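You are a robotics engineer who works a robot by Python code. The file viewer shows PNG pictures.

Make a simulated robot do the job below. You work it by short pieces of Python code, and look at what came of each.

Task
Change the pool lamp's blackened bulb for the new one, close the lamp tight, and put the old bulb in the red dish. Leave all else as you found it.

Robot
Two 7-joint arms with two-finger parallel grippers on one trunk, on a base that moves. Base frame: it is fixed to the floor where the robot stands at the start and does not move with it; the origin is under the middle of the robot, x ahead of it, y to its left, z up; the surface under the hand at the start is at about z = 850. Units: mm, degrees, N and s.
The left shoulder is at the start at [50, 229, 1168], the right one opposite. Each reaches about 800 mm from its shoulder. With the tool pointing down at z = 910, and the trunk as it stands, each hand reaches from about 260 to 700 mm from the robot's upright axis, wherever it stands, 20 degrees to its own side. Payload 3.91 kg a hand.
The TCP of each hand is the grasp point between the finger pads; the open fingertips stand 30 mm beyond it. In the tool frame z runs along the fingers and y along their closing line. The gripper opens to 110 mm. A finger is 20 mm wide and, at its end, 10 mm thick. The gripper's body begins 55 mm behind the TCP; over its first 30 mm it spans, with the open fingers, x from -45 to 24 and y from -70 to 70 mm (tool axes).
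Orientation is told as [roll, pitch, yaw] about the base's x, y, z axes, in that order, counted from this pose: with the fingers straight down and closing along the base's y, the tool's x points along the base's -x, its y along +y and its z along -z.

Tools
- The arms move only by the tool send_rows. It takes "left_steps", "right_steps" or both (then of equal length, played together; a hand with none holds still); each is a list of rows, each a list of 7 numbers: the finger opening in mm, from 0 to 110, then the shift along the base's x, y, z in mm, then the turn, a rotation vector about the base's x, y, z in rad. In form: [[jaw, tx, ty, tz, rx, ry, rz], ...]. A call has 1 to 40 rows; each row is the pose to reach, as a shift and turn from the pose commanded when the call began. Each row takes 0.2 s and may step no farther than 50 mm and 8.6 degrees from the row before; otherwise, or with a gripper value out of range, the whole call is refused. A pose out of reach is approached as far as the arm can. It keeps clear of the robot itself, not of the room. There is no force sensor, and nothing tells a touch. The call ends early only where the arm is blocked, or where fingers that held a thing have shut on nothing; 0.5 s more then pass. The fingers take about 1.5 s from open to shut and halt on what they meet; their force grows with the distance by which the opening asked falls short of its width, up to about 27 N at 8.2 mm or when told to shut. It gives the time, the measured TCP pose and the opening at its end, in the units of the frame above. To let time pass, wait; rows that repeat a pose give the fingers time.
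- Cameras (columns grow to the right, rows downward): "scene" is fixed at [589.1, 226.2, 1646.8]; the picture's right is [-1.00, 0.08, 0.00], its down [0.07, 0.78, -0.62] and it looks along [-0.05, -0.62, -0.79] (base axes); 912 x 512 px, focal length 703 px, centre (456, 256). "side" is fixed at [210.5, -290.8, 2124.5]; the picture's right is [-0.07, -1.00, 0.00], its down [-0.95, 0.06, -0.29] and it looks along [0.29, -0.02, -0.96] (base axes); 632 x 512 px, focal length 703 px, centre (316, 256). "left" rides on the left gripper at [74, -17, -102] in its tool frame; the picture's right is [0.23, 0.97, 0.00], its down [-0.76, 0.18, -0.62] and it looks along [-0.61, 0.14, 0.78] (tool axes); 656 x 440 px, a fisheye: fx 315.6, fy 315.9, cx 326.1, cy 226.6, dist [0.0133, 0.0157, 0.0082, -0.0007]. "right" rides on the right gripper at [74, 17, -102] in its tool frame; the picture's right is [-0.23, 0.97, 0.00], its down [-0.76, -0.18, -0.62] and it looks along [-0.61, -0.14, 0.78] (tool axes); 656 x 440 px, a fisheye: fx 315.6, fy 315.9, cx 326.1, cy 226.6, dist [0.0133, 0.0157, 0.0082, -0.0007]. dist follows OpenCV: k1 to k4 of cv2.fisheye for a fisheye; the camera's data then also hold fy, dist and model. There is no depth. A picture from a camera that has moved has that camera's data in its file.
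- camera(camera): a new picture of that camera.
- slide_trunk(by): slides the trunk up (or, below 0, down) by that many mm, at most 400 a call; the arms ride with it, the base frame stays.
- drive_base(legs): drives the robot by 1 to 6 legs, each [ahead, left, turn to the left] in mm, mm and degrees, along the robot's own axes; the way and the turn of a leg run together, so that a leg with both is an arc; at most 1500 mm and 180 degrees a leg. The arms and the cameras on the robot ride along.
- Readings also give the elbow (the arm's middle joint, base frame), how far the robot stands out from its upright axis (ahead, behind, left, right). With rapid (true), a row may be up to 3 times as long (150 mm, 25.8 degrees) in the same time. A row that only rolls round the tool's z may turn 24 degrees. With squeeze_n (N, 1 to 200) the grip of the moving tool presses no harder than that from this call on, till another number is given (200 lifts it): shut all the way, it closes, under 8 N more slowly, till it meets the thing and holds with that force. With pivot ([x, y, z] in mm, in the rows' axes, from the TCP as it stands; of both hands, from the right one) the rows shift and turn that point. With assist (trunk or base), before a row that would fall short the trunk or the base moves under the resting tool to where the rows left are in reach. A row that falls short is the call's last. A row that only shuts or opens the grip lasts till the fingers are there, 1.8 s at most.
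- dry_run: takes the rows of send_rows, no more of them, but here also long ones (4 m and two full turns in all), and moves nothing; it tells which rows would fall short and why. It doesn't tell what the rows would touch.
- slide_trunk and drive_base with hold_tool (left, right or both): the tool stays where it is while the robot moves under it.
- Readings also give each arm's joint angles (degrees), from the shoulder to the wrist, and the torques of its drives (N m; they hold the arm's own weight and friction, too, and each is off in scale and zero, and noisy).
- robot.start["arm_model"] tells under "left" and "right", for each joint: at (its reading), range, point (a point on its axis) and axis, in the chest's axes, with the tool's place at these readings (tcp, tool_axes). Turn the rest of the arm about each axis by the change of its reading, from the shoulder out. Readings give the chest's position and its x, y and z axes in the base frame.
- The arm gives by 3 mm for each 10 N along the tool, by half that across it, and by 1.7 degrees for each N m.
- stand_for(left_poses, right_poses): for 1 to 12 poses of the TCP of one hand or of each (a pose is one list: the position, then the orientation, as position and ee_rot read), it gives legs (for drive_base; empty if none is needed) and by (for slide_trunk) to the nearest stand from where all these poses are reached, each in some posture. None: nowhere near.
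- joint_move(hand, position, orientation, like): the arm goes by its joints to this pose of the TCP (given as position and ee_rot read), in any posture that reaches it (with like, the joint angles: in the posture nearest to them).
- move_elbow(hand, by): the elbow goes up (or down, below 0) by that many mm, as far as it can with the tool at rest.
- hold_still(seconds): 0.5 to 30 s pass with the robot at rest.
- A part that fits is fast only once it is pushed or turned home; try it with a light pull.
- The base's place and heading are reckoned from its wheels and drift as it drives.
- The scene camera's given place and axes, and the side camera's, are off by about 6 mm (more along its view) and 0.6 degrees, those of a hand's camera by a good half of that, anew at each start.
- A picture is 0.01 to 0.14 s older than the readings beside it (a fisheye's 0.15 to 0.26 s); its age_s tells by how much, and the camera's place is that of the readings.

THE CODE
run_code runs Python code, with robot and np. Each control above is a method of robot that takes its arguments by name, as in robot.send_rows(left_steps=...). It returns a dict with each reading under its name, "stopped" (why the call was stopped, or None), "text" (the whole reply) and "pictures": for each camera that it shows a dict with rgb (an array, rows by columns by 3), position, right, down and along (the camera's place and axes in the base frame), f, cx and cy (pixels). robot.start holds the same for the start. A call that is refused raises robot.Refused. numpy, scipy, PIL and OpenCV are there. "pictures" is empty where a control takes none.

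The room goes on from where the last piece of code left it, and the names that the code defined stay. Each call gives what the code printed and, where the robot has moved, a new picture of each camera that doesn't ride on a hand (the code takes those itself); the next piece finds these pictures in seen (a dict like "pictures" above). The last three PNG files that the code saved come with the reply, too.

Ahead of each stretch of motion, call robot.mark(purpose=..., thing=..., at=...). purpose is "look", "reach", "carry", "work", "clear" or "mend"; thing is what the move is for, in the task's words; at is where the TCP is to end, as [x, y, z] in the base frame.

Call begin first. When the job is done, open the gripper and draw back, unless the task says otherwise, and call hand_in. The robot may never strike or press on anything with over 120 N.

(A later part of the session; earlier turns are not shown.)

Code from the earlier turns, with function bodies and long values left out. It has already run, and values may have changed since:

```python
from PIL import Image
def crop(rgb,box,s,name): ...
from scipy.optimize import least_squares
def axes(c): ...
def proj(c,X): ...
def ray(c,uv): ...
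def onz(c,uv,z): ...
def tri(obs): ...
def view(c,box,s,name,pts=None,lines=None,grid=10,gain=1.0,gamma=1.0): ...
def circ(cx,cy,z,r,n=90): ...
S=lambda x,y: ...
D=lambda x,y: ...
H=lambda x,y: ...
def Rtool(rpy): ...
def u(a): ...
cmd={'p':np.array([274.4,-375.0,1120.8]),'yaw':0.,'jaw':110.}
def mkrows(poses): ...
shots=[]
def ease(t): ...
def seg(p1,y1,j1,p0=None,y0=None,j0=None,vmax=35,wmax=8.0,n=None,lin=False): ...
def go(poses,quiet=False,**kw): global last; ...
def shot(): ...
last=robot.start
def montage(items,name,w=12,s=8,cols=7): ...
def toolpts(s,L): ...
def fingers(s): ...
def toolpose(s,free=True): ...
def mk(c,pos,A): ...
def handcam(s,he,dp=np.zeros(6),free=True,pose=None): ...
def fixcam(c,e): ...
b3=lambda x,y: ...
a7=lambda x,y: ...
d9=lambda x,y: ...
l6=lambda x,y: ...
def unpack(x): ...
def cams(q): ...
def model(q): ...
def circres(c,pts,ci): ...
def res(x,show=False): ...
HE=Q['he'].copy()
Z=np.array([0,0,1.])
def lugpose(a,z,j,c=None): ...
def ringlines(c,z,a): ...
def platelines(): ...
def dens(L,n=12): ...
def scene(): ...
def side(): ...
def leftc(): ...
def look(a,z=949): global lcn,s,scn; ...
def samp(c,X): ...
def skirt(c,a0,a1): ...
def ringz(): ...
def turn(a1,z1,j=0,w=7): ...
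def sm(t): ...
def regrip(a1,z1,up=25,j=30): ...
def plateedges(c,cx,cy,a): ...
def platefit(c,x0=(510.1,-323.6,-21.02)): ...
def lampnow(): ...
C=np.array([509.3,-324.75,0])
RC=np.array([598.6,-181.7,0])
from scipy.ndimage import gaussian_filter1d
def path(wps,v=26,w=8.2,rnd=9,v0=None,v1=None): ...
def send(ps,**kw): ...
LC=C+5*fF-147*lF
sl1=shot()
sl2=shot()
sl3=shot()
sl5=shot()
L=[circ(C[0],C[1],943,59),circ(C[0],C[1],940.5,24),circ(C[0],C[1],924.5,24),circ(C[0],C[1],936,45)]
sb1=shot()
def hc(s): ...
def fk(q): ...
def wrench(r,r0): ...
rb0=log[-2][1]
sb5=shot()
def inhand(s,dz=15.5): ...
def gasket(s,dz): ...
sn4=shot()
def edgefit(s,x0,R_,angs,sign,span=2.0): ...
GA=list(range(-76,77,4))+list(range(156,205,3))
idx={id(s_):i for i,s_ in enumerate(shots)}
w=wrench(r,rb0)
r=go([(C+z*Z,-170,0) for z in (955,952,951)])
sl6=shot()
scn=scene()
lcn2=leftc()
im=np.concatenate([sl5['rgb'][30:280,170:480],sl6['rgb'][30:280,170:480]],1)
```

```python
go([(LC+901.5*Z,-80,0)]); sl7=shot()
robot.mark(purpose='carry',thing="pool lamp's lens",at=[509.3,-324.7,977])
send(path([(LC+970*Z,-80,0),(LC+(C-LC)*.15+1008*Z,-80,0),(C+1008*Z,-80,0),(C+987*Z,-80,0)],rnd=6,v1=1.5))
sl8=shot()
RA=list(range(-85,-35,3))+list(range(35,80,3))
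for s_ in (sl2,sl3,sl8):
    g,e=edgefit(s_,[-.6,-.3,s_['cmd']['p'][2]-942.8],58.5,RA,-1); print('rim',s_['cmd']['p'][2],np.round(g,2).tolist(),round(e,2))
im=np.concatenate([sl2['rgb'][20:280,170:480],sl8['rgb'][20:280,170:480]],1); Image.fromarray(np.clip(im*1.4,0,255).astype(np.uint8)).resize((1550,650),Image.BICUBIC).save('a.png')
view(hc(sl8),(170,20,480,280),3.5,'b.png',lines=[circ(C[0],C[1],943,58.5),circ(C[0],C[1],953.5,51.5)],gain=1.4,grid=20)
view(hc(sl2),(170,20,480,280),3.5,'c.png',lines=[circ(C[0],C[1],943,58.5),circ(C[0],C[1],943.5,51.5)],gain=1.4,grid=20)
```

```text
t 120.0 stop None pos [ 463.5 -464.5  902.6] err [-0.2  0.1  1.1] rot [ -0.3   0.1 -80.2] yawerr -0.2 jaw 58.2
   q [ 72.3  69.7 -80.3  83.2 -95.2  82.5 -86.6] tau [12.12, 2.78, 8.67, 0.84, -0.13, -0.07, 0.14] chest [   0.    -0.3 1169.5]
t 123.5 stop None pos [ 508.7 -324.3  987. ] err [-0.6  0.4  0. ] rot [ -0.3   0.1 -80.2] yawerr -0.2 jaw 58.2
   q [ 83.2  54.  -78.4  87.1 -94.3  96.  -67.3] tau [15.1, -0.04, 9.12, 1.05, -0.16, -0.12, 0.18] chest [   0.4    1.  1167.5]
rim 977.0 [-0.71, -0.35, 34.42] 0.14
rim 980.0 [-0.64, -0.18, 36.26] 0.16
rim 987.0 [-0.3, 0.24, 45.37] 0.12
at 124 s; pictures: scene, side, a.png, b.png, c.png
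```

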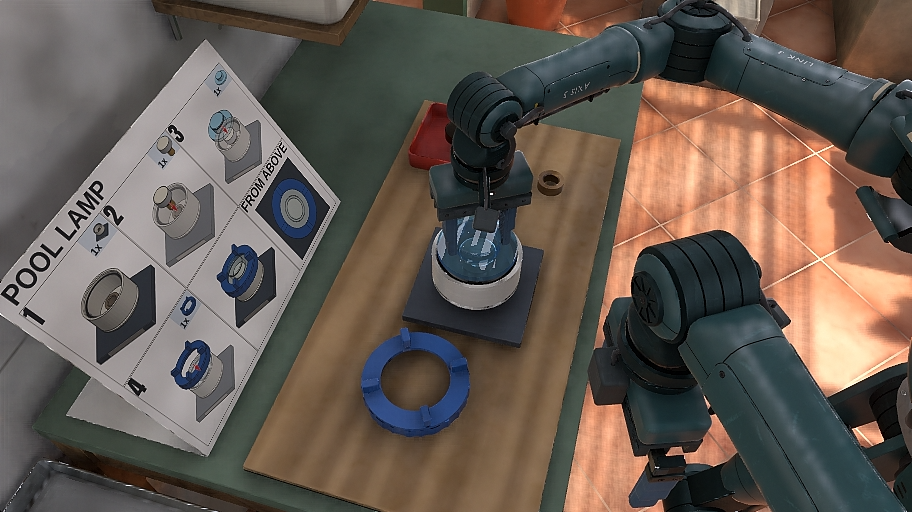

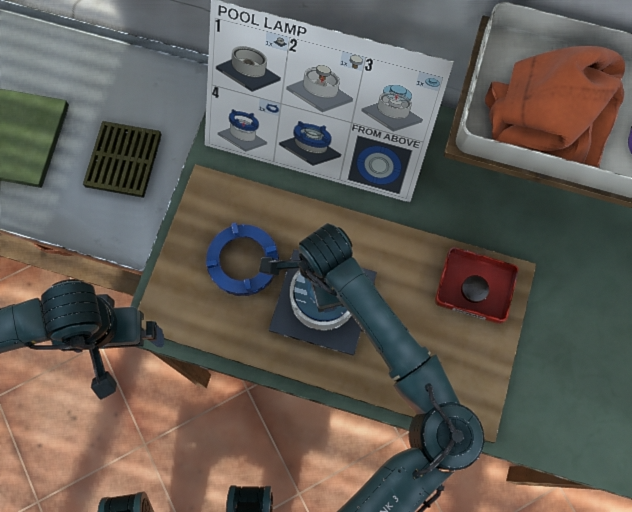

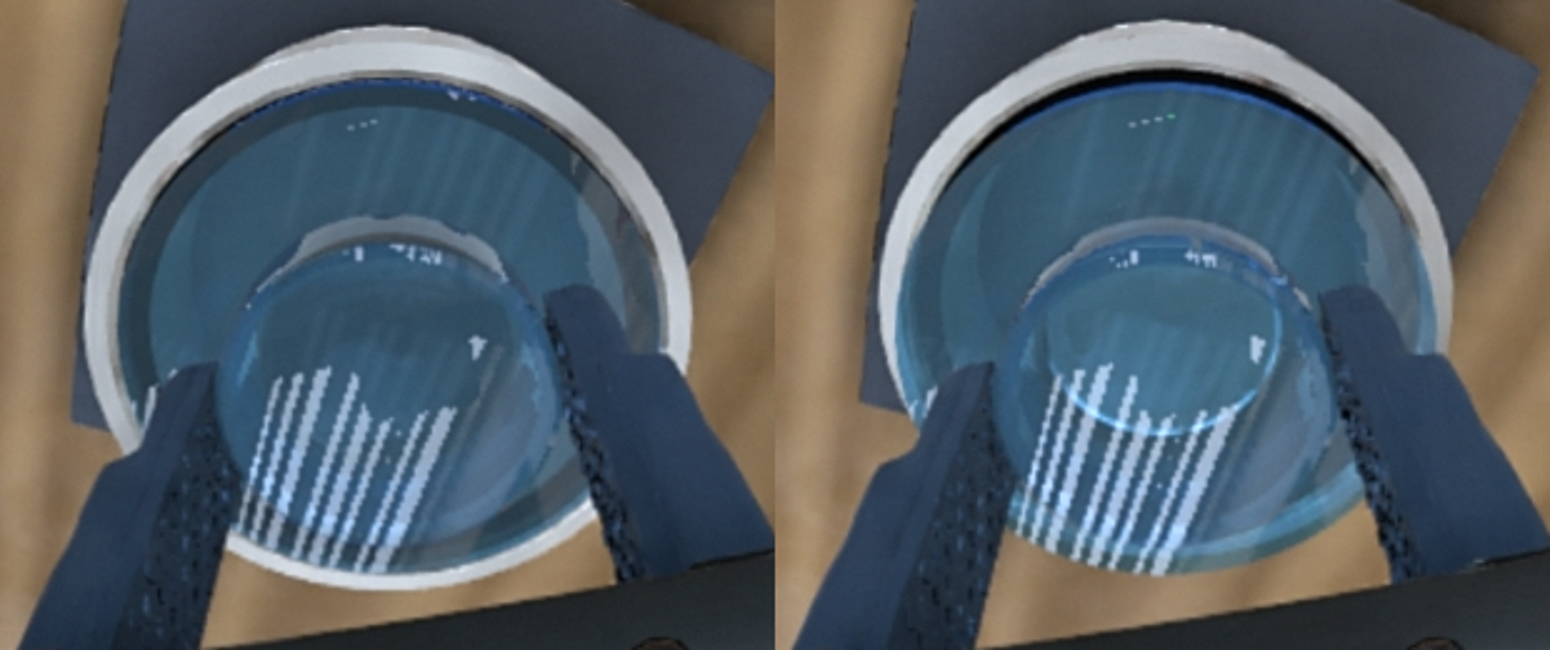

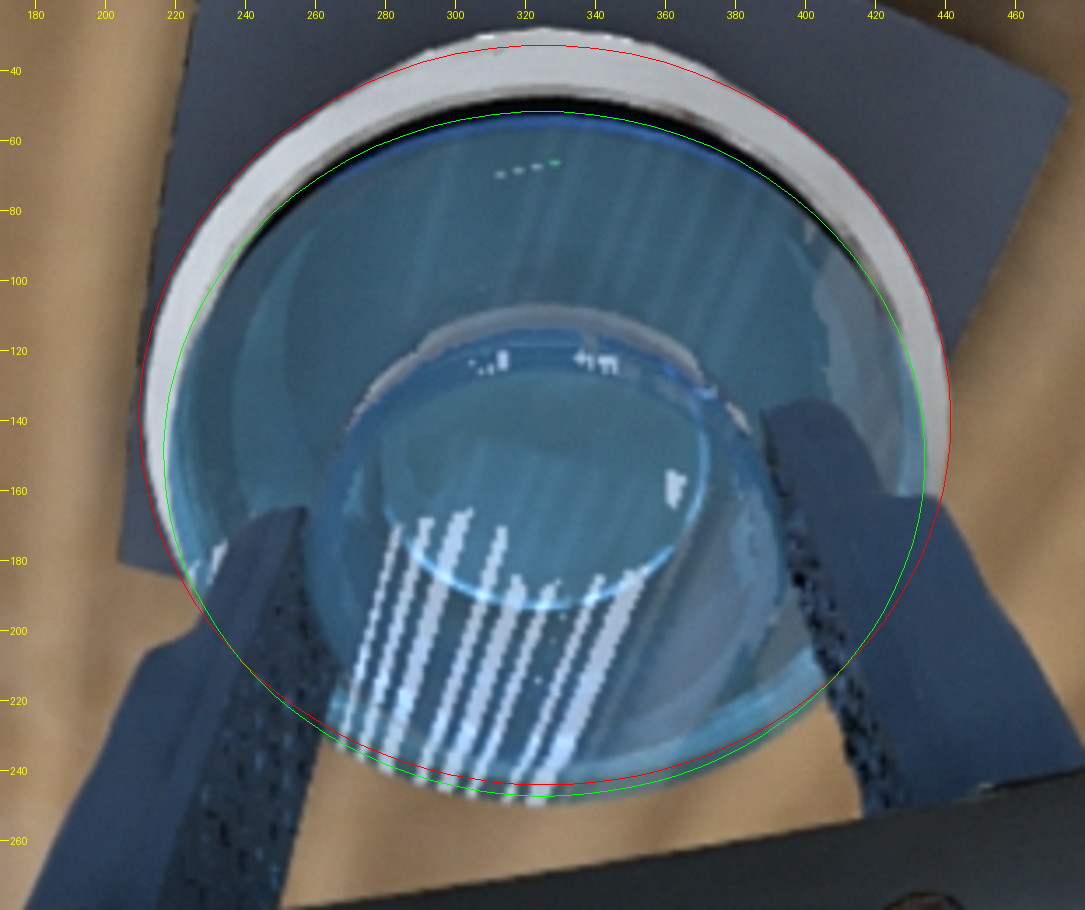

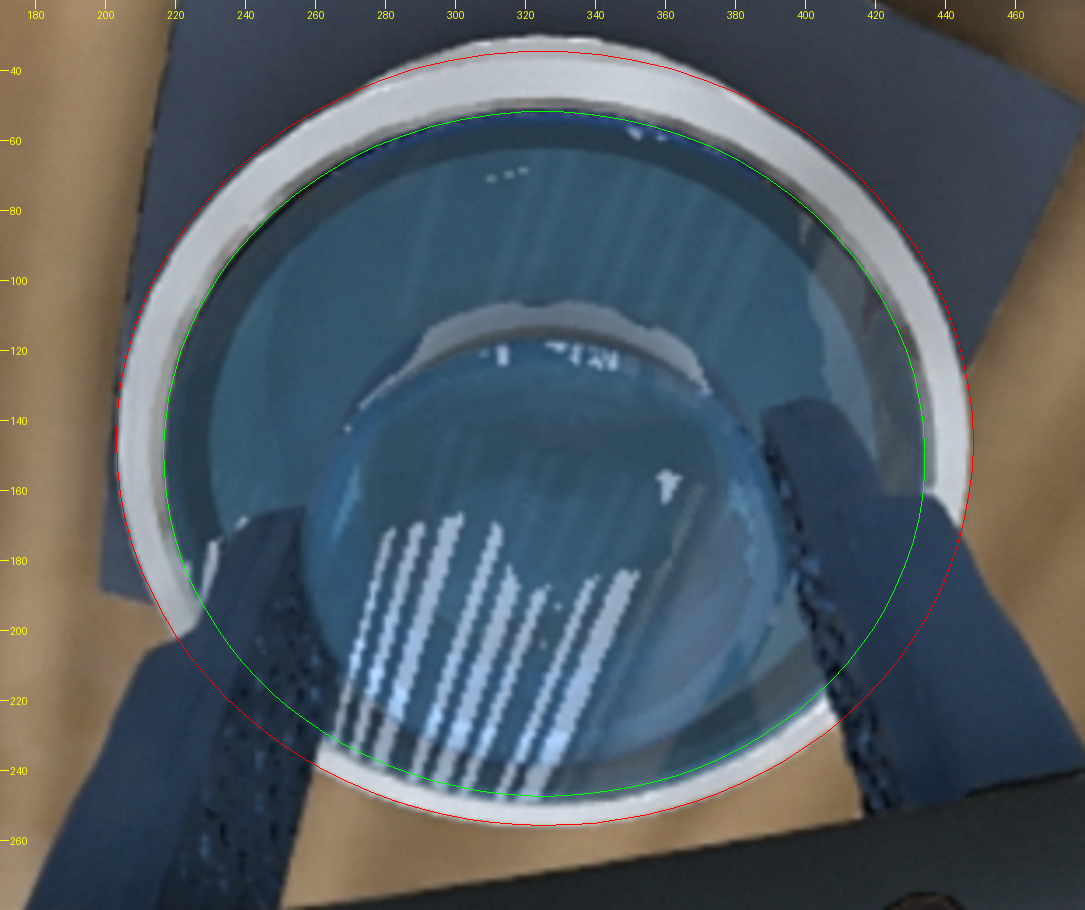

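```python
r0=last; CL=C+0.6*u(100)+0.35*u(10)
r=go([(CL+z*Z,-80,0) for z in (986,984.5,982.5,980.5,979)]); w=wrench(r,r0); s=shot(); print(w,edgefit(s,[-.6,-.3,37.5],58.5,RA,-1))
if w[2]>-4:
    robot.mark(purpose='work',thing="pool lamp's lens",at=[509.3,-324.7,977])
    r=go([(CL+z*Z,-80,0) for z in (977,974.5,973)]); w=wrench(r,r0); s=shot(); print(w,edgefit(s,[-.6,-.3,34.5],58.5,RA,-1))
view(hc(s),(170,20,480,280),3.5,'b.png',gain=1.4,grid=20)
```

```text
t 124.8 stop None pos [ 509.  -324.9  979.7] err [-0.5 -0.8  0.7] rot [ -0.2   0.1 -80.2] yawerr -0.2 jaw 58.2
   q [ 82.3  54.1 -78.6  87.3 -94.7  95.1 -67.3] tau [15.79, 0.16, 9.27, 0.6, -0.03, 0.02, 0.1] chest [   0.4    1.  1167.5]
[ 0.6 -1.1  1.1  0.2  0.3  0.1] (array([-1. ,  1. , 36.8]), 0.0884684567048187)
t 125.5 stop None pos [ 508.9 -324.3  977.4] err [-0.6 -0.2  4.4] rot [ -0.2   0.1 -80.2] yawerr -0.2 jaw 58.2
   q [ 82.1  54.  -78.6  87.1 -94.8  94.9 -67.4] tau [10.62, 1.42, 5.8, 0.66, -0.47, -0.27, 0.14] chest [  -0.1    1.5 1167.6]
[ -0.8  -1.9 -10.7   0.2  -0.4   0. ] (array([-0.7,  0.5, 35.1]), 0.08537614270703242)
at 126 s; pictures: scene, side, b.png
```

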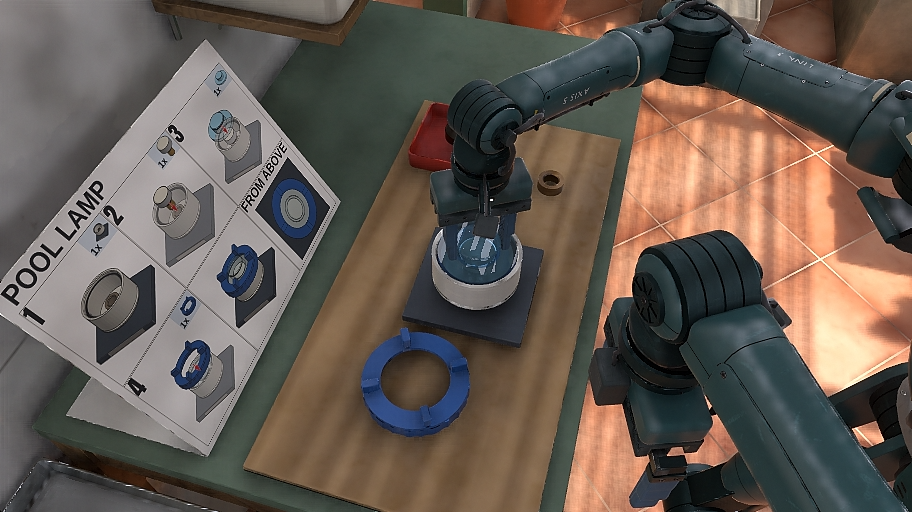

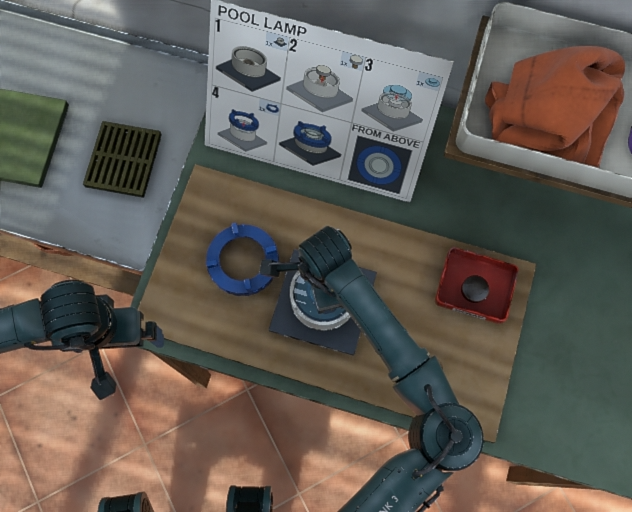

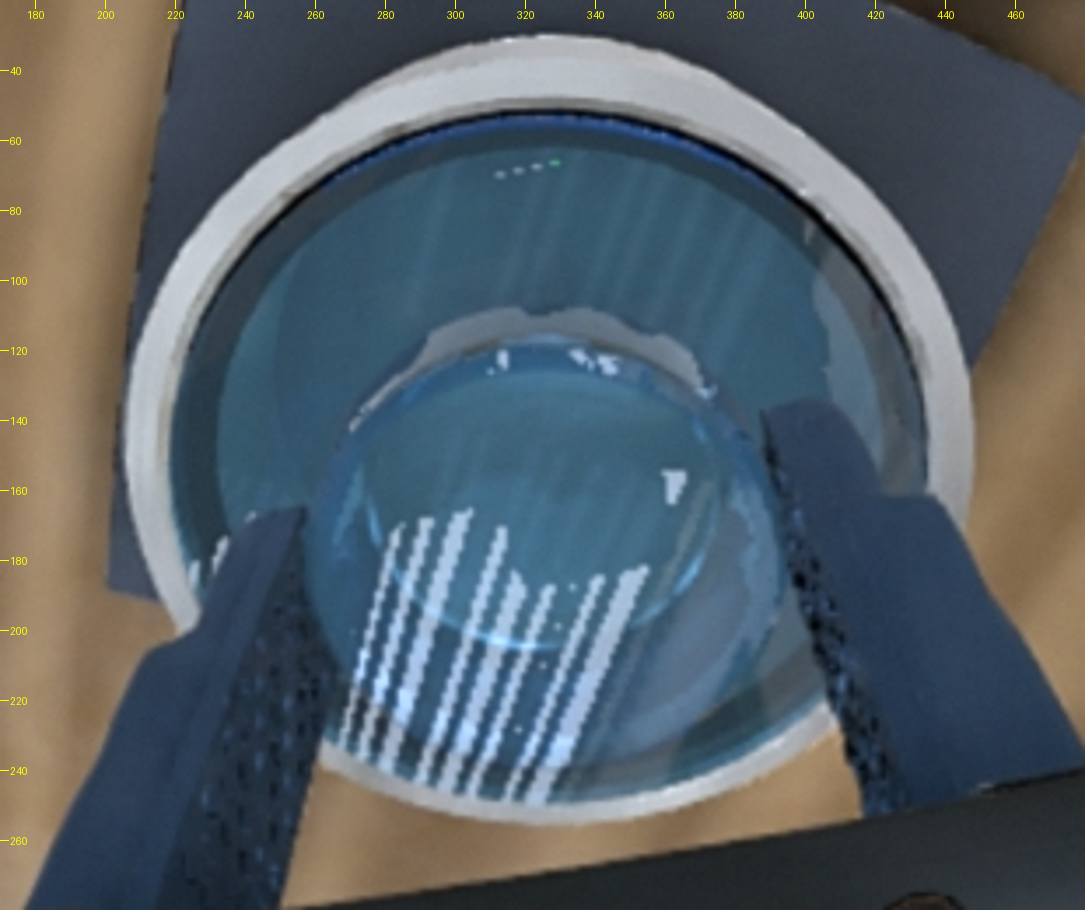

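```python
robot.mark(purpose='clear',thing="pool lamp's lens",at=[509.3,-324.7,977])
go([(CL+976.5*Z,-80,0),(CL+976.5*Z,-80,74)]); sl9=shot()
pg=lugpose(190,913,30,RC)[0]; g0=pg*[1,1,0]
robot.mark(purpose='reach',thing="pool lamp's ring",at=list(map(float,pg)))
send(path([(CL+1014*Z,-80,74),(CL+(g0-CL)*.9+1012*Z,-5,32),(g0+960*Z,10,30),(g0+913*Z,10,30)],v=32,rnd=7,v1=2))
sr1=shot(); scn=scene(); lcn2=leftc()
view(hc(sr1),(150,20,520,300),3,'a.png',lines=ringlines(RC,881,190),gain=1.7,grid=20)
view(scn,(340,200,560,450),5,'b.png',lines=ringlines(RC,881,190)+[circ(C[0],C[1],959,28)],gain=1.4)
view(lcn2,(0,70,120,210),7,'c.png',gain=1.4)
```

```text
t 126.2 stop None pos [ 510.  -324.   976.1] err [ 0.5  0.1 -0.4] rot [ -0.2   0.1 -80.2] yawerr -0.2 jaw 74.3
   q [ 82.   53.9 -78.7  87.  -94.9  94.7 -67.4] tau [14.42, 0.77, 8.73, 0.99, -0.13, -0.12, 0.13] chest [   0.3    1.1 1167.4]
t 130.7 stop None pos [ 545.1 -190.9  913.1] err [0.5 0.3 0.1] rot [ 0.1  0.1 10.1] yawerr 0.1 jaw 31.9
   q [  78.2   33.6  -82.8   77.7  -99.6   88.5 -146.5] tau [17.48, 0.1, 8.24, 1.28, -0.17, -0.05, 0.17] chest [   0.4    1.1 1167.5]
at 131 s; pictures: scene, side, a.png, b.png, c.png
```

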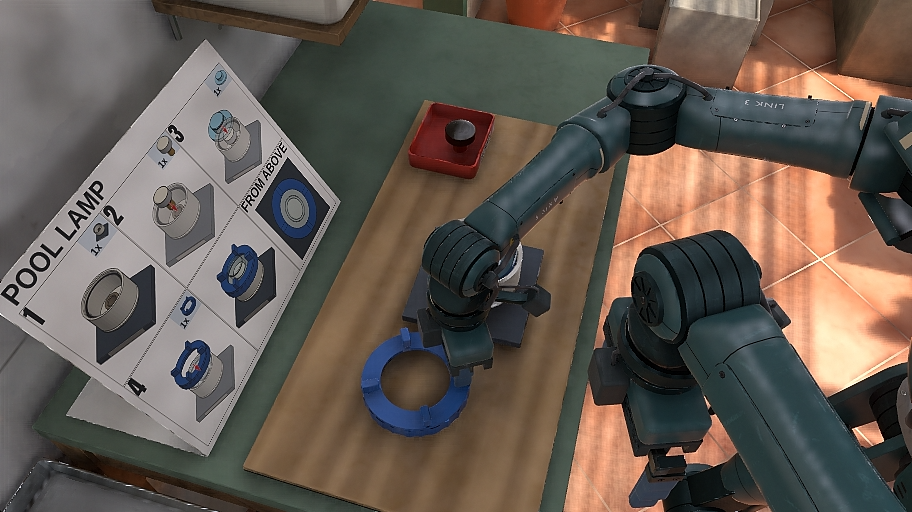

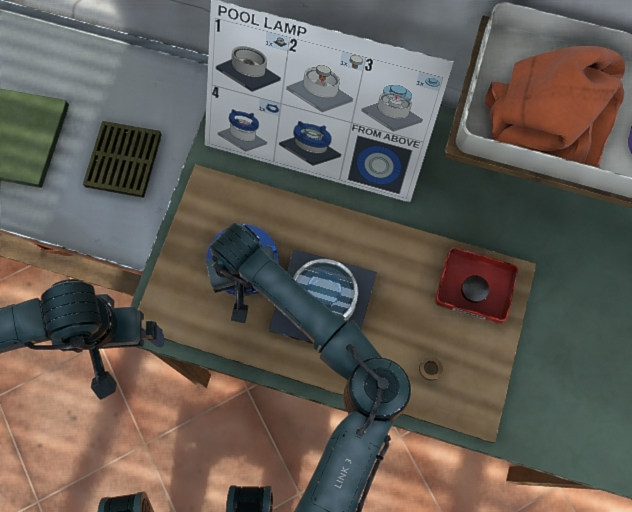

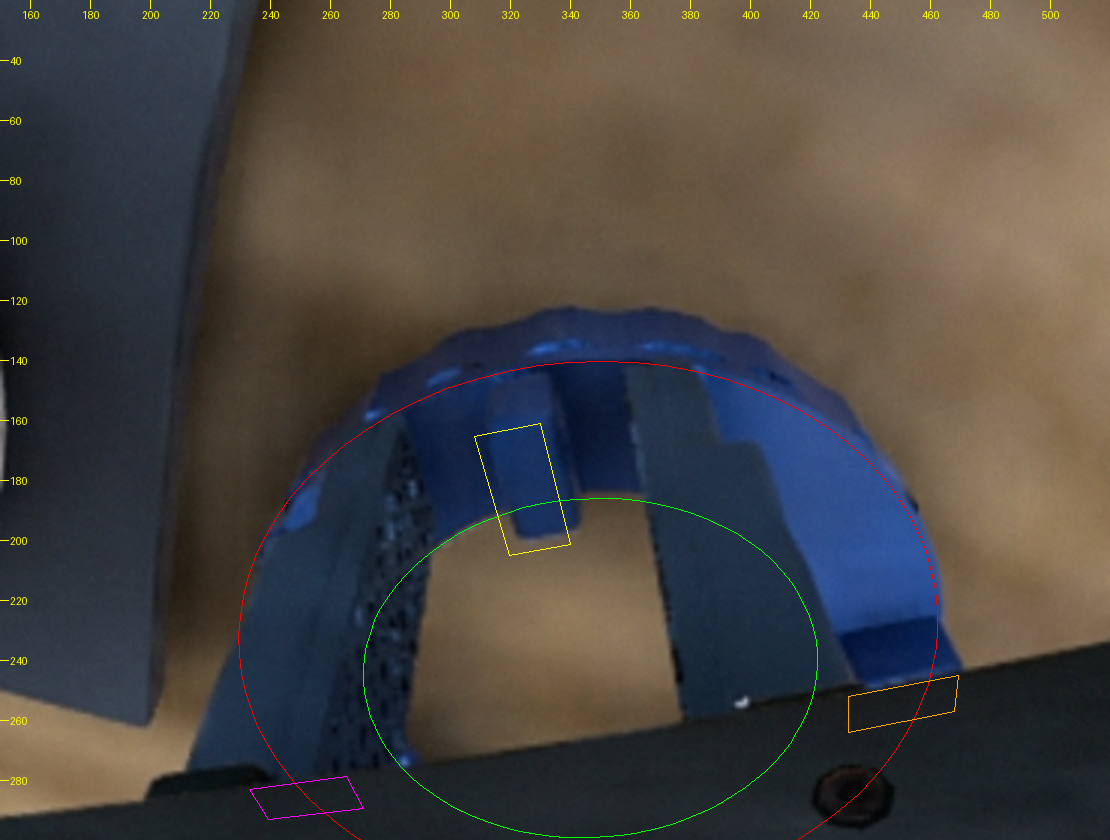

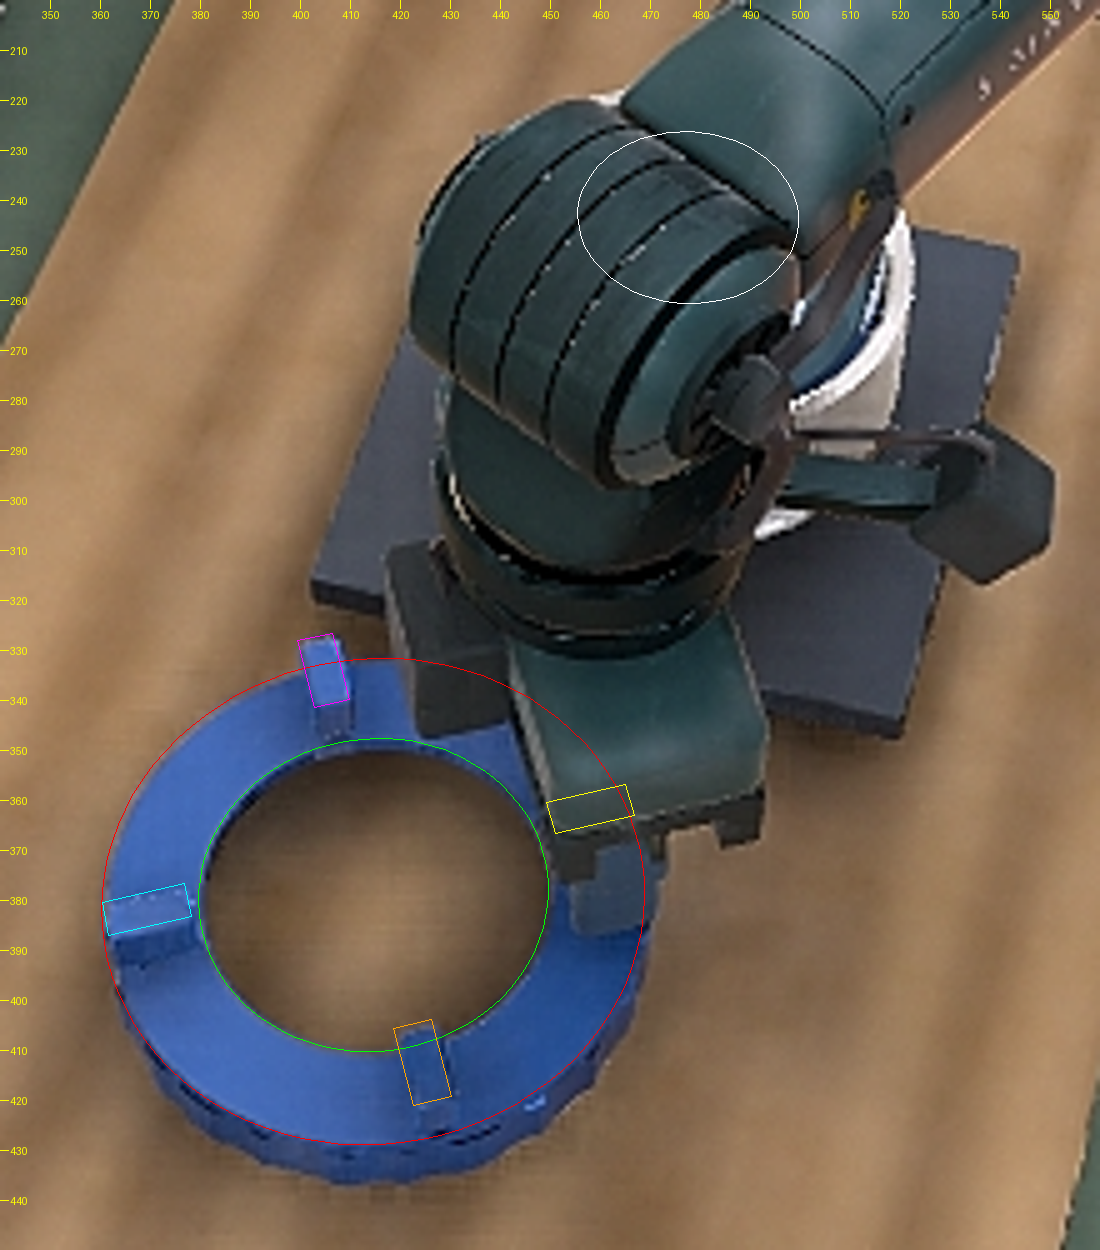

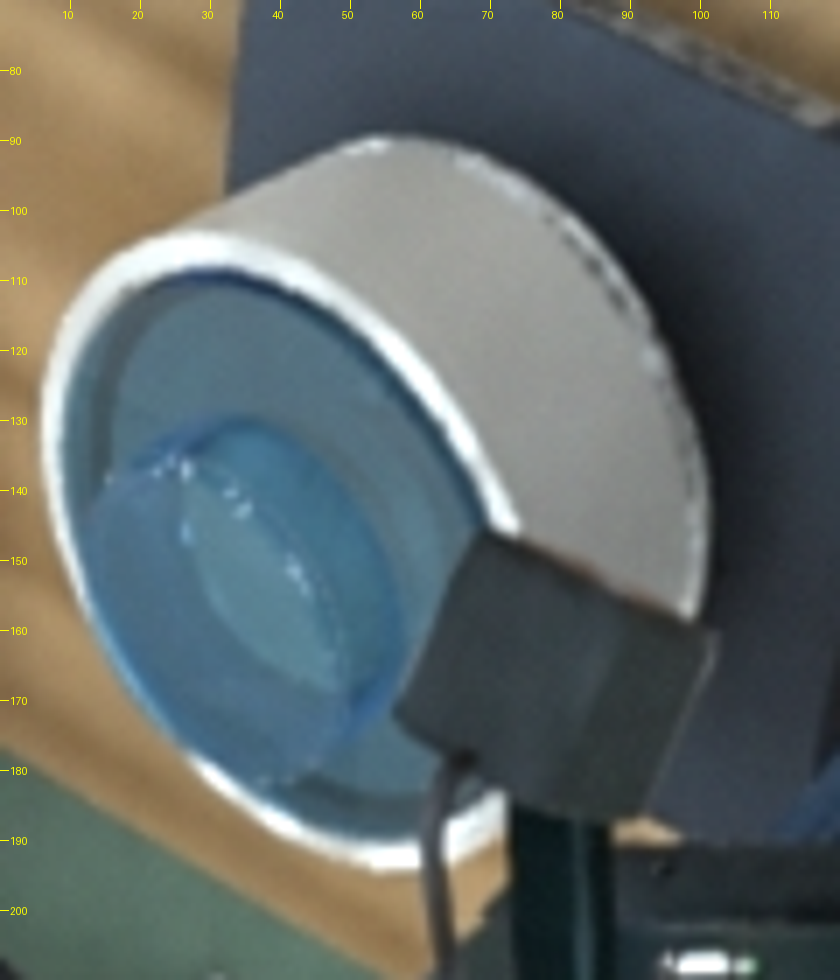

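```python
g1=g0+1.0*u(190)+0.8*u(100)
go([(g1+913*Z,10,24),(g1+913*Z,10,0)]); sr2=shot()
robot.mark(purpose='carry',thing="pool lamp's ring",at=list(map(float,lugpose(190,990,0)[0])))
g2=lugpose(190,0,0)[0]
send(path([(g1+995*Z,10,0),(g1+(g2-g1)*.2+1032*Z,10,0),(g2+1032*Z,10,0),(g2+1003*Z,10,0)],v=24,rnd=7,v0=4,v1=1.5))
look(190,970.5); sr3=s
view(scn,(395,150,575,360),5.5,'b.png',lines=ringlines(C,970.5,190)+[circ(C[0],C[1],943,58.5)],gain=1.4)
print(lampnow())
```

```text
t 131.4 stop None pos [ 545.  -190.7  913.2] err [ 1.5 -0.1  0.2] rot [ 0.1  0.1 10.2] yawerr 0.2 jaw 9.3
   q [  78.2   33.6  -82.8   77.7  -99.6   88.4 -146.5] tau [17.45, 0.69, 8.65, 1.1, -0.12, -0.07, 0.12] chest [   0.4    1.1 1167.5]
t 135.3 stop None pos [ 455.6 -333.  1002. ] err [ 0.3  1.3 -1. ] rot [ 0.1  0.2 10.2] yawerr 0.2 jaw 9.2
   q [  83.8   63.4  -77.8  100.9  -91.4   97.2 -153.1] tau [12.79, 0.86, 8.9, 0.81, -0.19, -0.13, 0.18] chest [   0.2    0.6 1167.6]
[ 509.5 -324.7  -19.9]
at 135 s; pictures: scene, side, a.png, c.png, b.png
```

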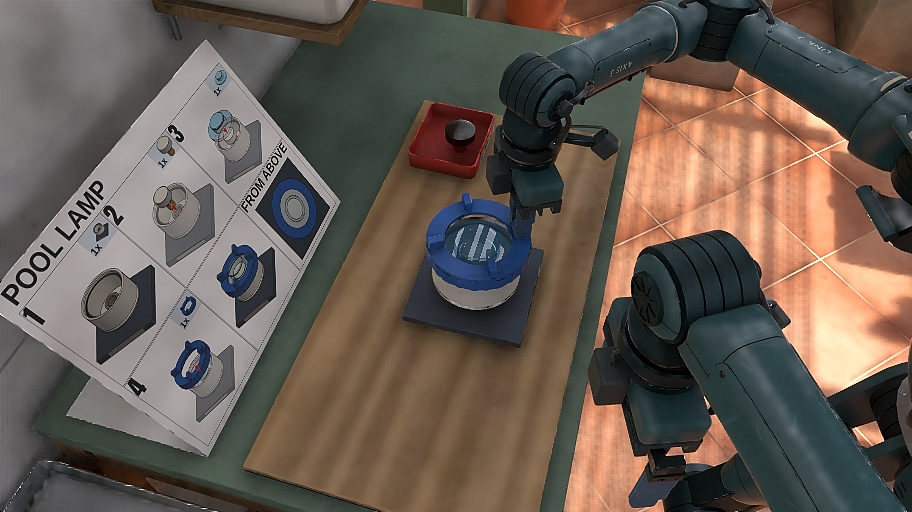

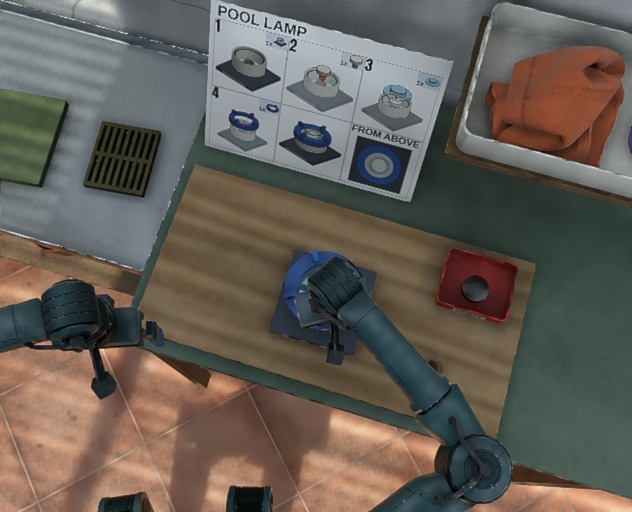

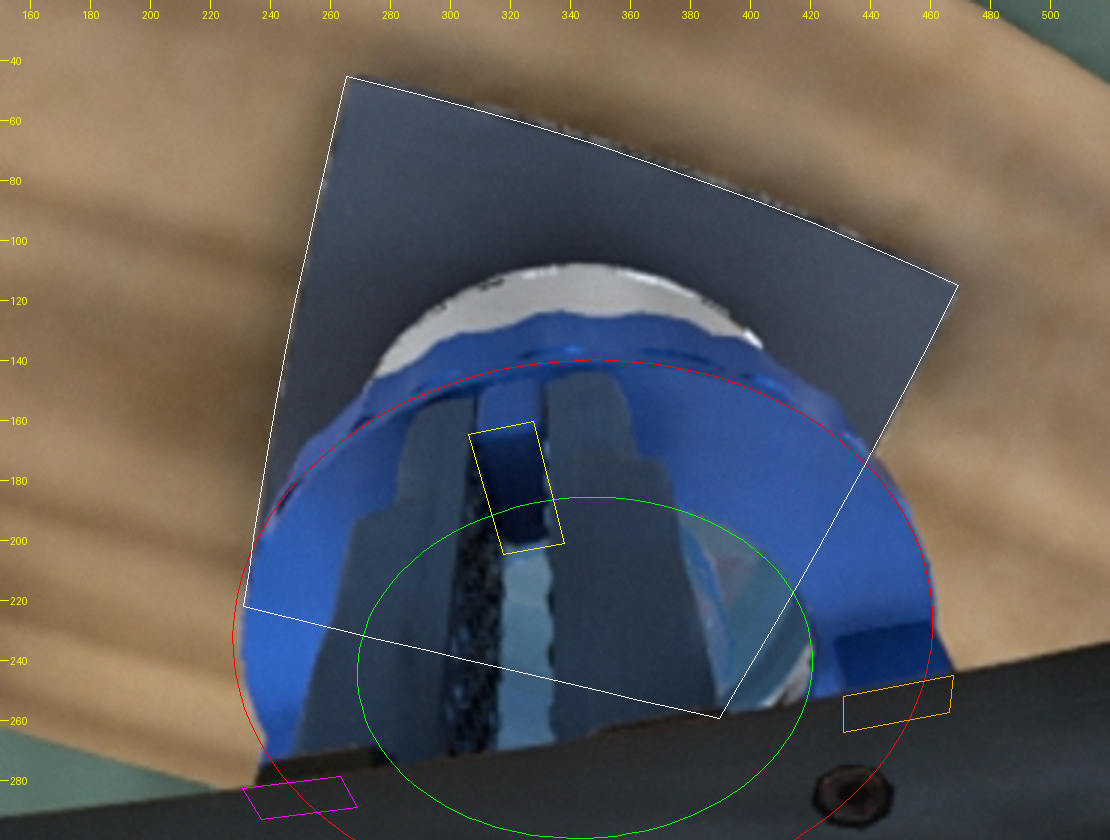

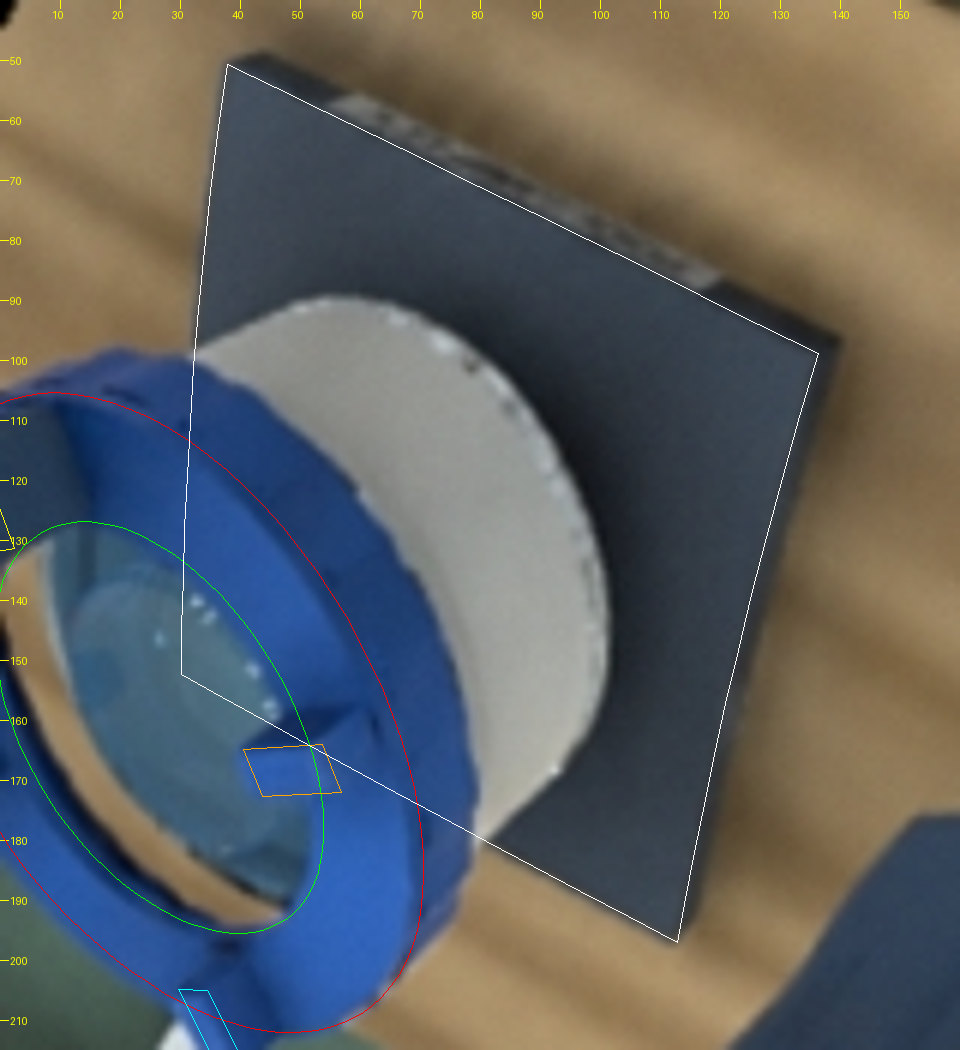

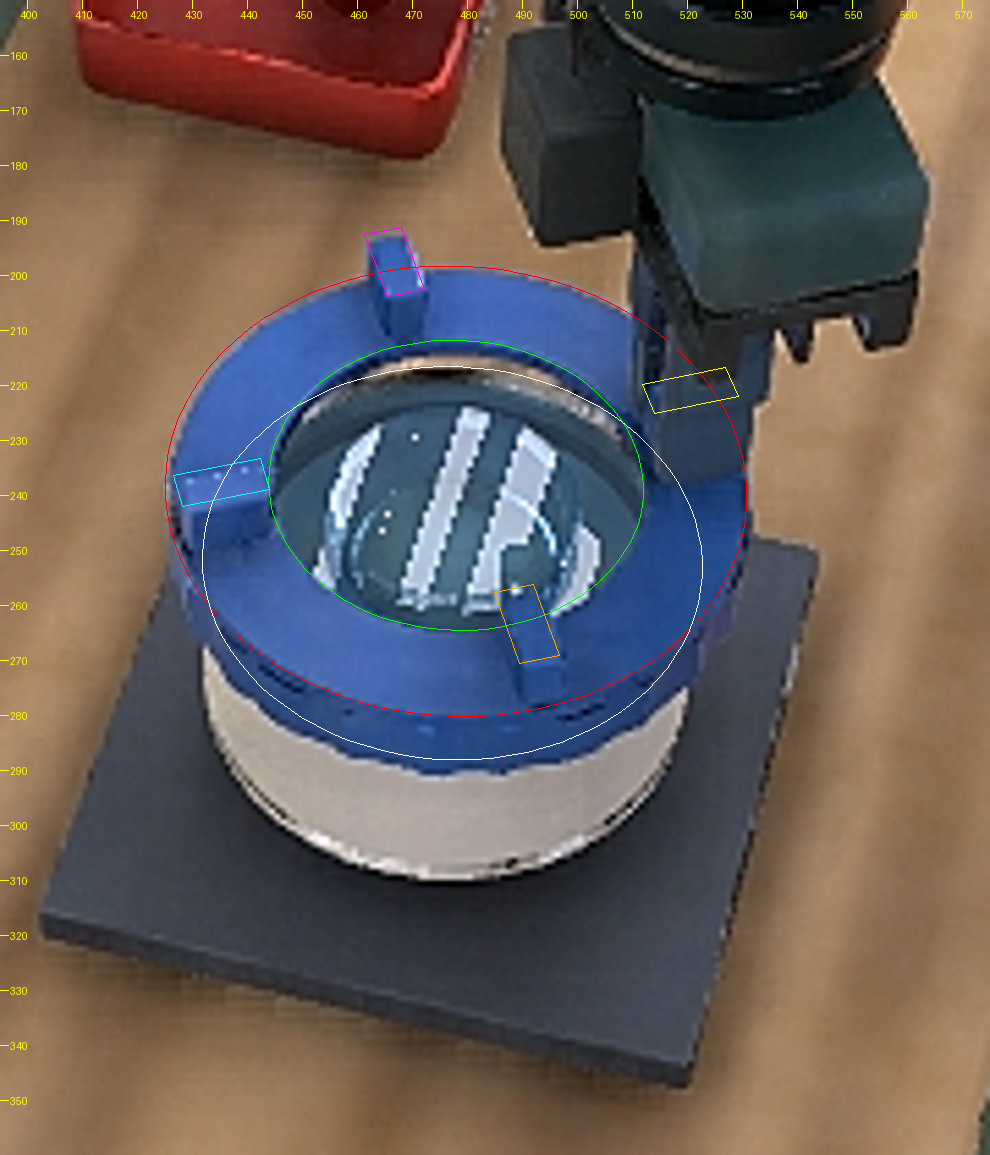

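```python
r0=last; C2=C+[0,-.6,0]
r=go([lugpose(190,z,0,C2) for z in (1001,998.5,996,994,992)]); w=wrench(r,r0); print(w,ringz())
if w[2]>-3:
    r=go([lugpose(190,z,0,C2) for z in (990,988.5,987.5)]); w=wrench(r,r0); print(w,ringz())
look(190,957)
```

```text
t 136.5 stop None pos [ 455.7 -333.8  992.1] err [0.4 1.1 0.1] rot [ 0.2 -0.3 10.2] yawerr 0.2 jaw 9.2
   q [  82.6   64.   -78.1  101.2  -92.2   95.4 -153.4] tau [11.72, 1.49, 8.36, 0.62, 0.01, 0.62, 0.12] chest [   0.4    0.7 1167.6]
[-2.3 -1.8 -0.   0.1  0.3  0.1] (939.5, 941.52)
t 137.3 stop None pos [ 455.5 -334.3  989.4] err [0.2 0.6 1.9] rot [ 0.1 -0.2 10.2] yawerr 0.2 jaw 9.2
   q [  82.4   63.7  -78.2  101.   -92.4   95.3 -153.4] tau [9.42, 0.36, 6.36, 0.56, 0.41, 0.47, 0.18] chest [   0.1    0.7 1167.7]
[-1.3 -0.1 -6.1  0.1  0.6 -0. ] (936.55, 937.81)
at 137 s; pictures: scene, side, a.png, b.png, c.png
```

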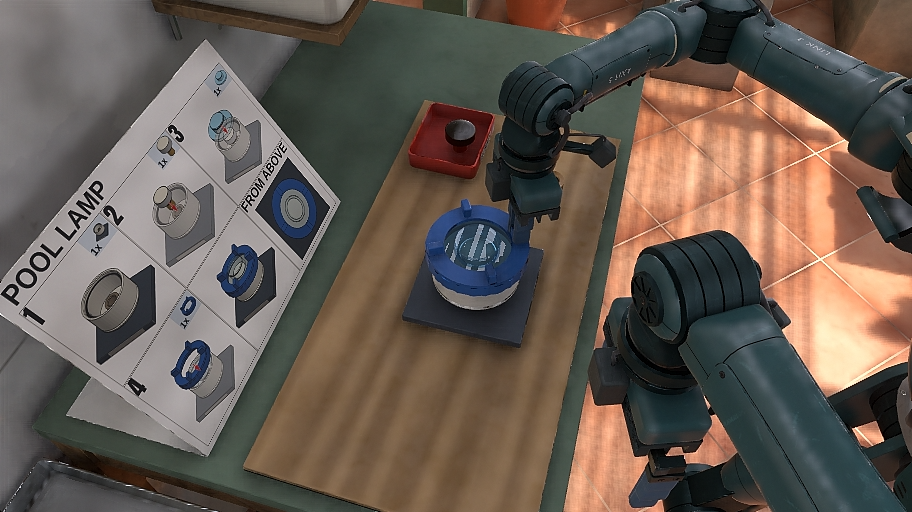

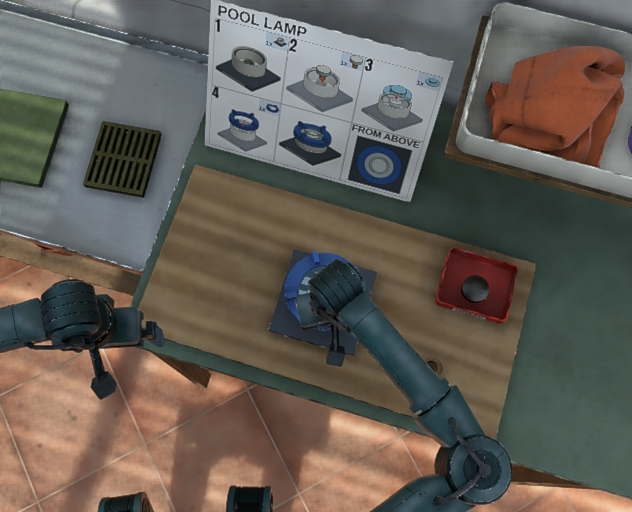

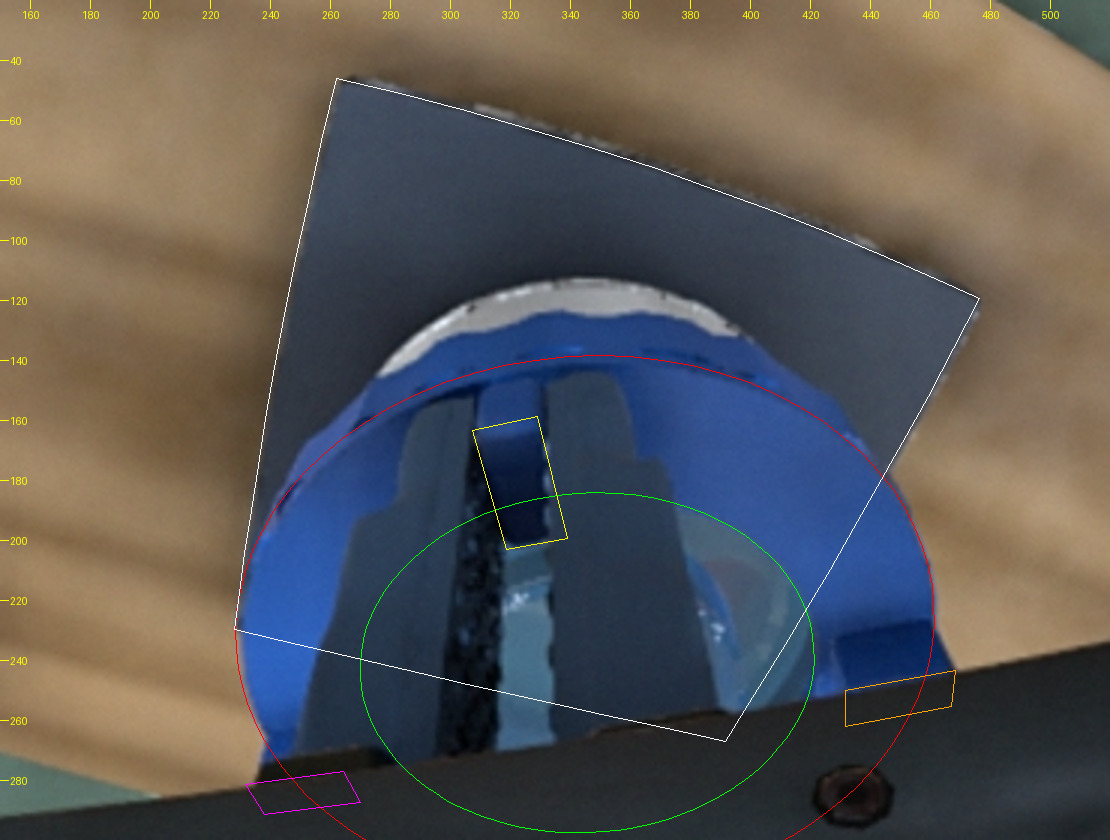

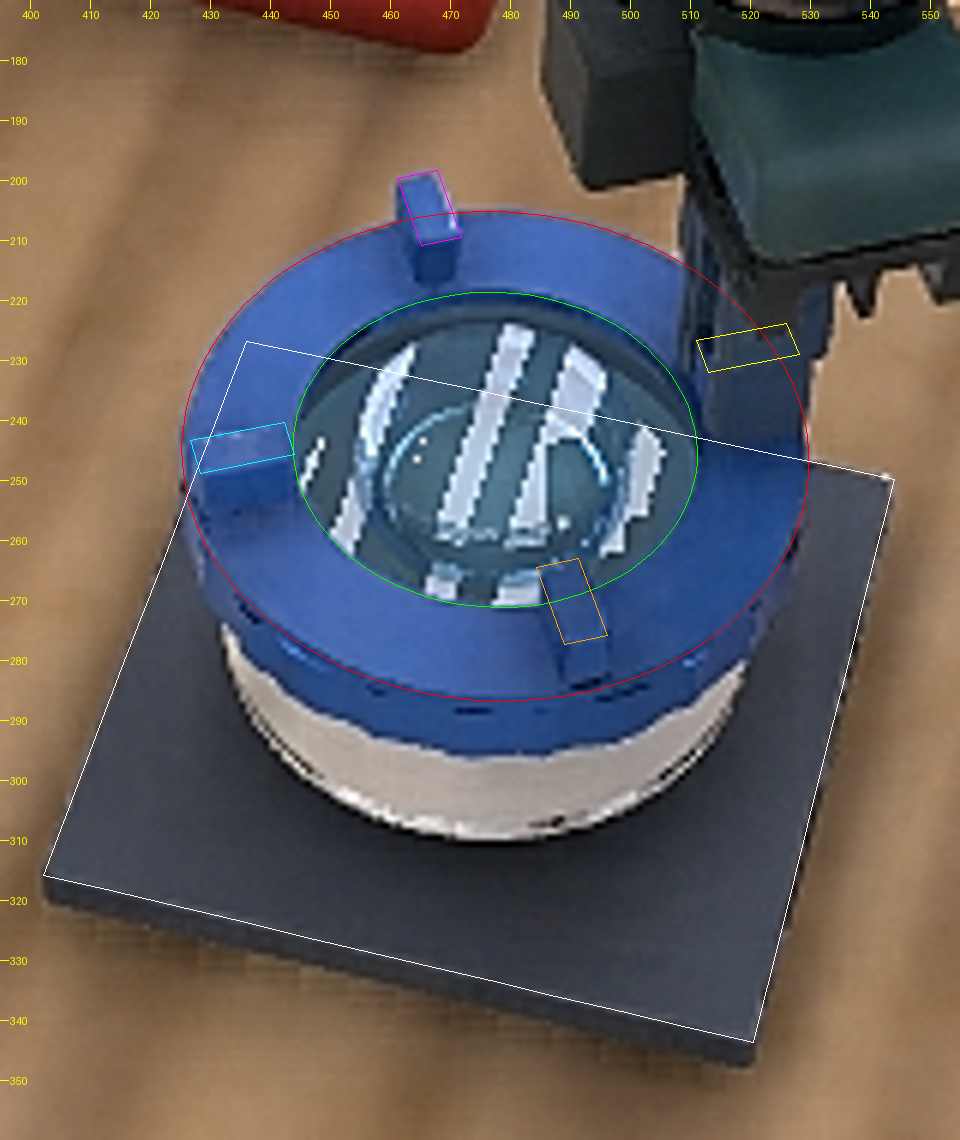

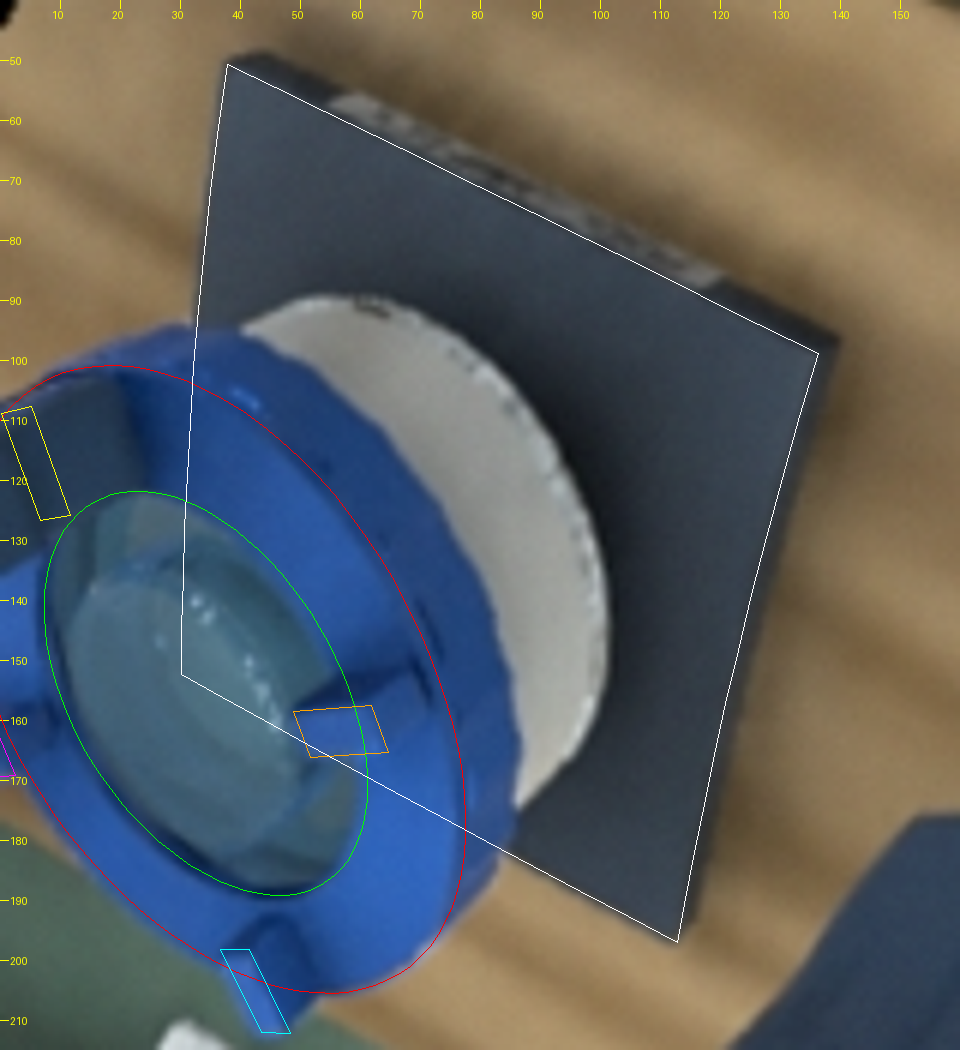

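```python
print(robot.dry_run(right_steps=mkrows([lugpose(a,985,0) for a in range(180,-151,-10)]))['text'])
robot.mark(purpose='work',thing="pool lamp's ring",at=list(map(float,lugpose(-130,984,0)[0])))
turn(60,987.5-130/90,w=7); k=ringz(); print(lampnow())
if k[0]<935.8:
    turn(-130,987.7-320/90,w=8); print(lampnow())
look(cmd['yaw']+180,957-(10-cmd['yaw'])/90)
```

```text
right hand would fall short: row 34 (row 34: joint 3, 7 at its end (1 is at the shoulder); short by 6.0 mm and 5.0 degrees; another posture of the arm reaches the last pose; with assist the robot looks for a place from which the rows are in reach)
t 141.6 stop None pos [ 534.5 -276.5  989.3] err [-2.2  0.8  3.2] rot [   0.2   -0.2 -119.6] yawerr 0.4 jaw 9.3
   q [ 84.   45.  -78.9  81.4 -95.4  96.4 -24.6] tau [14.66, -0.74, 6.91, 0.89, 0.37, 0.12, 0.23] chest [  -0.1    0.6 1168. ]
   radial -0.4 tang 2.3 z 3.2 skirt (935.01, 936.52)
[ 509.2 -324.7  -19.8]
t 146.7 stop None pos [ 473.2 -366.6  987. ] err [-0.9  0.1  2.9] rot [-0.1  0.  49.9] yawerr -0.1 jaw 9.2
   q [ 77.8  63.  -72.3  94.  -95.3  97.1 159.9] tau [10.74, 1.27, 7.37, 1.32, 0.67, 0.4, 0.13] chest [   0.1    0.7 1167.4]
   radial 0.5 tang -0.8 z 2.9 skirt (933.02, 934.22)
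[ 508.9 -324.8  -19.7]
at 147 s; pictures: scene, side, a.png, b.png, c.png
```

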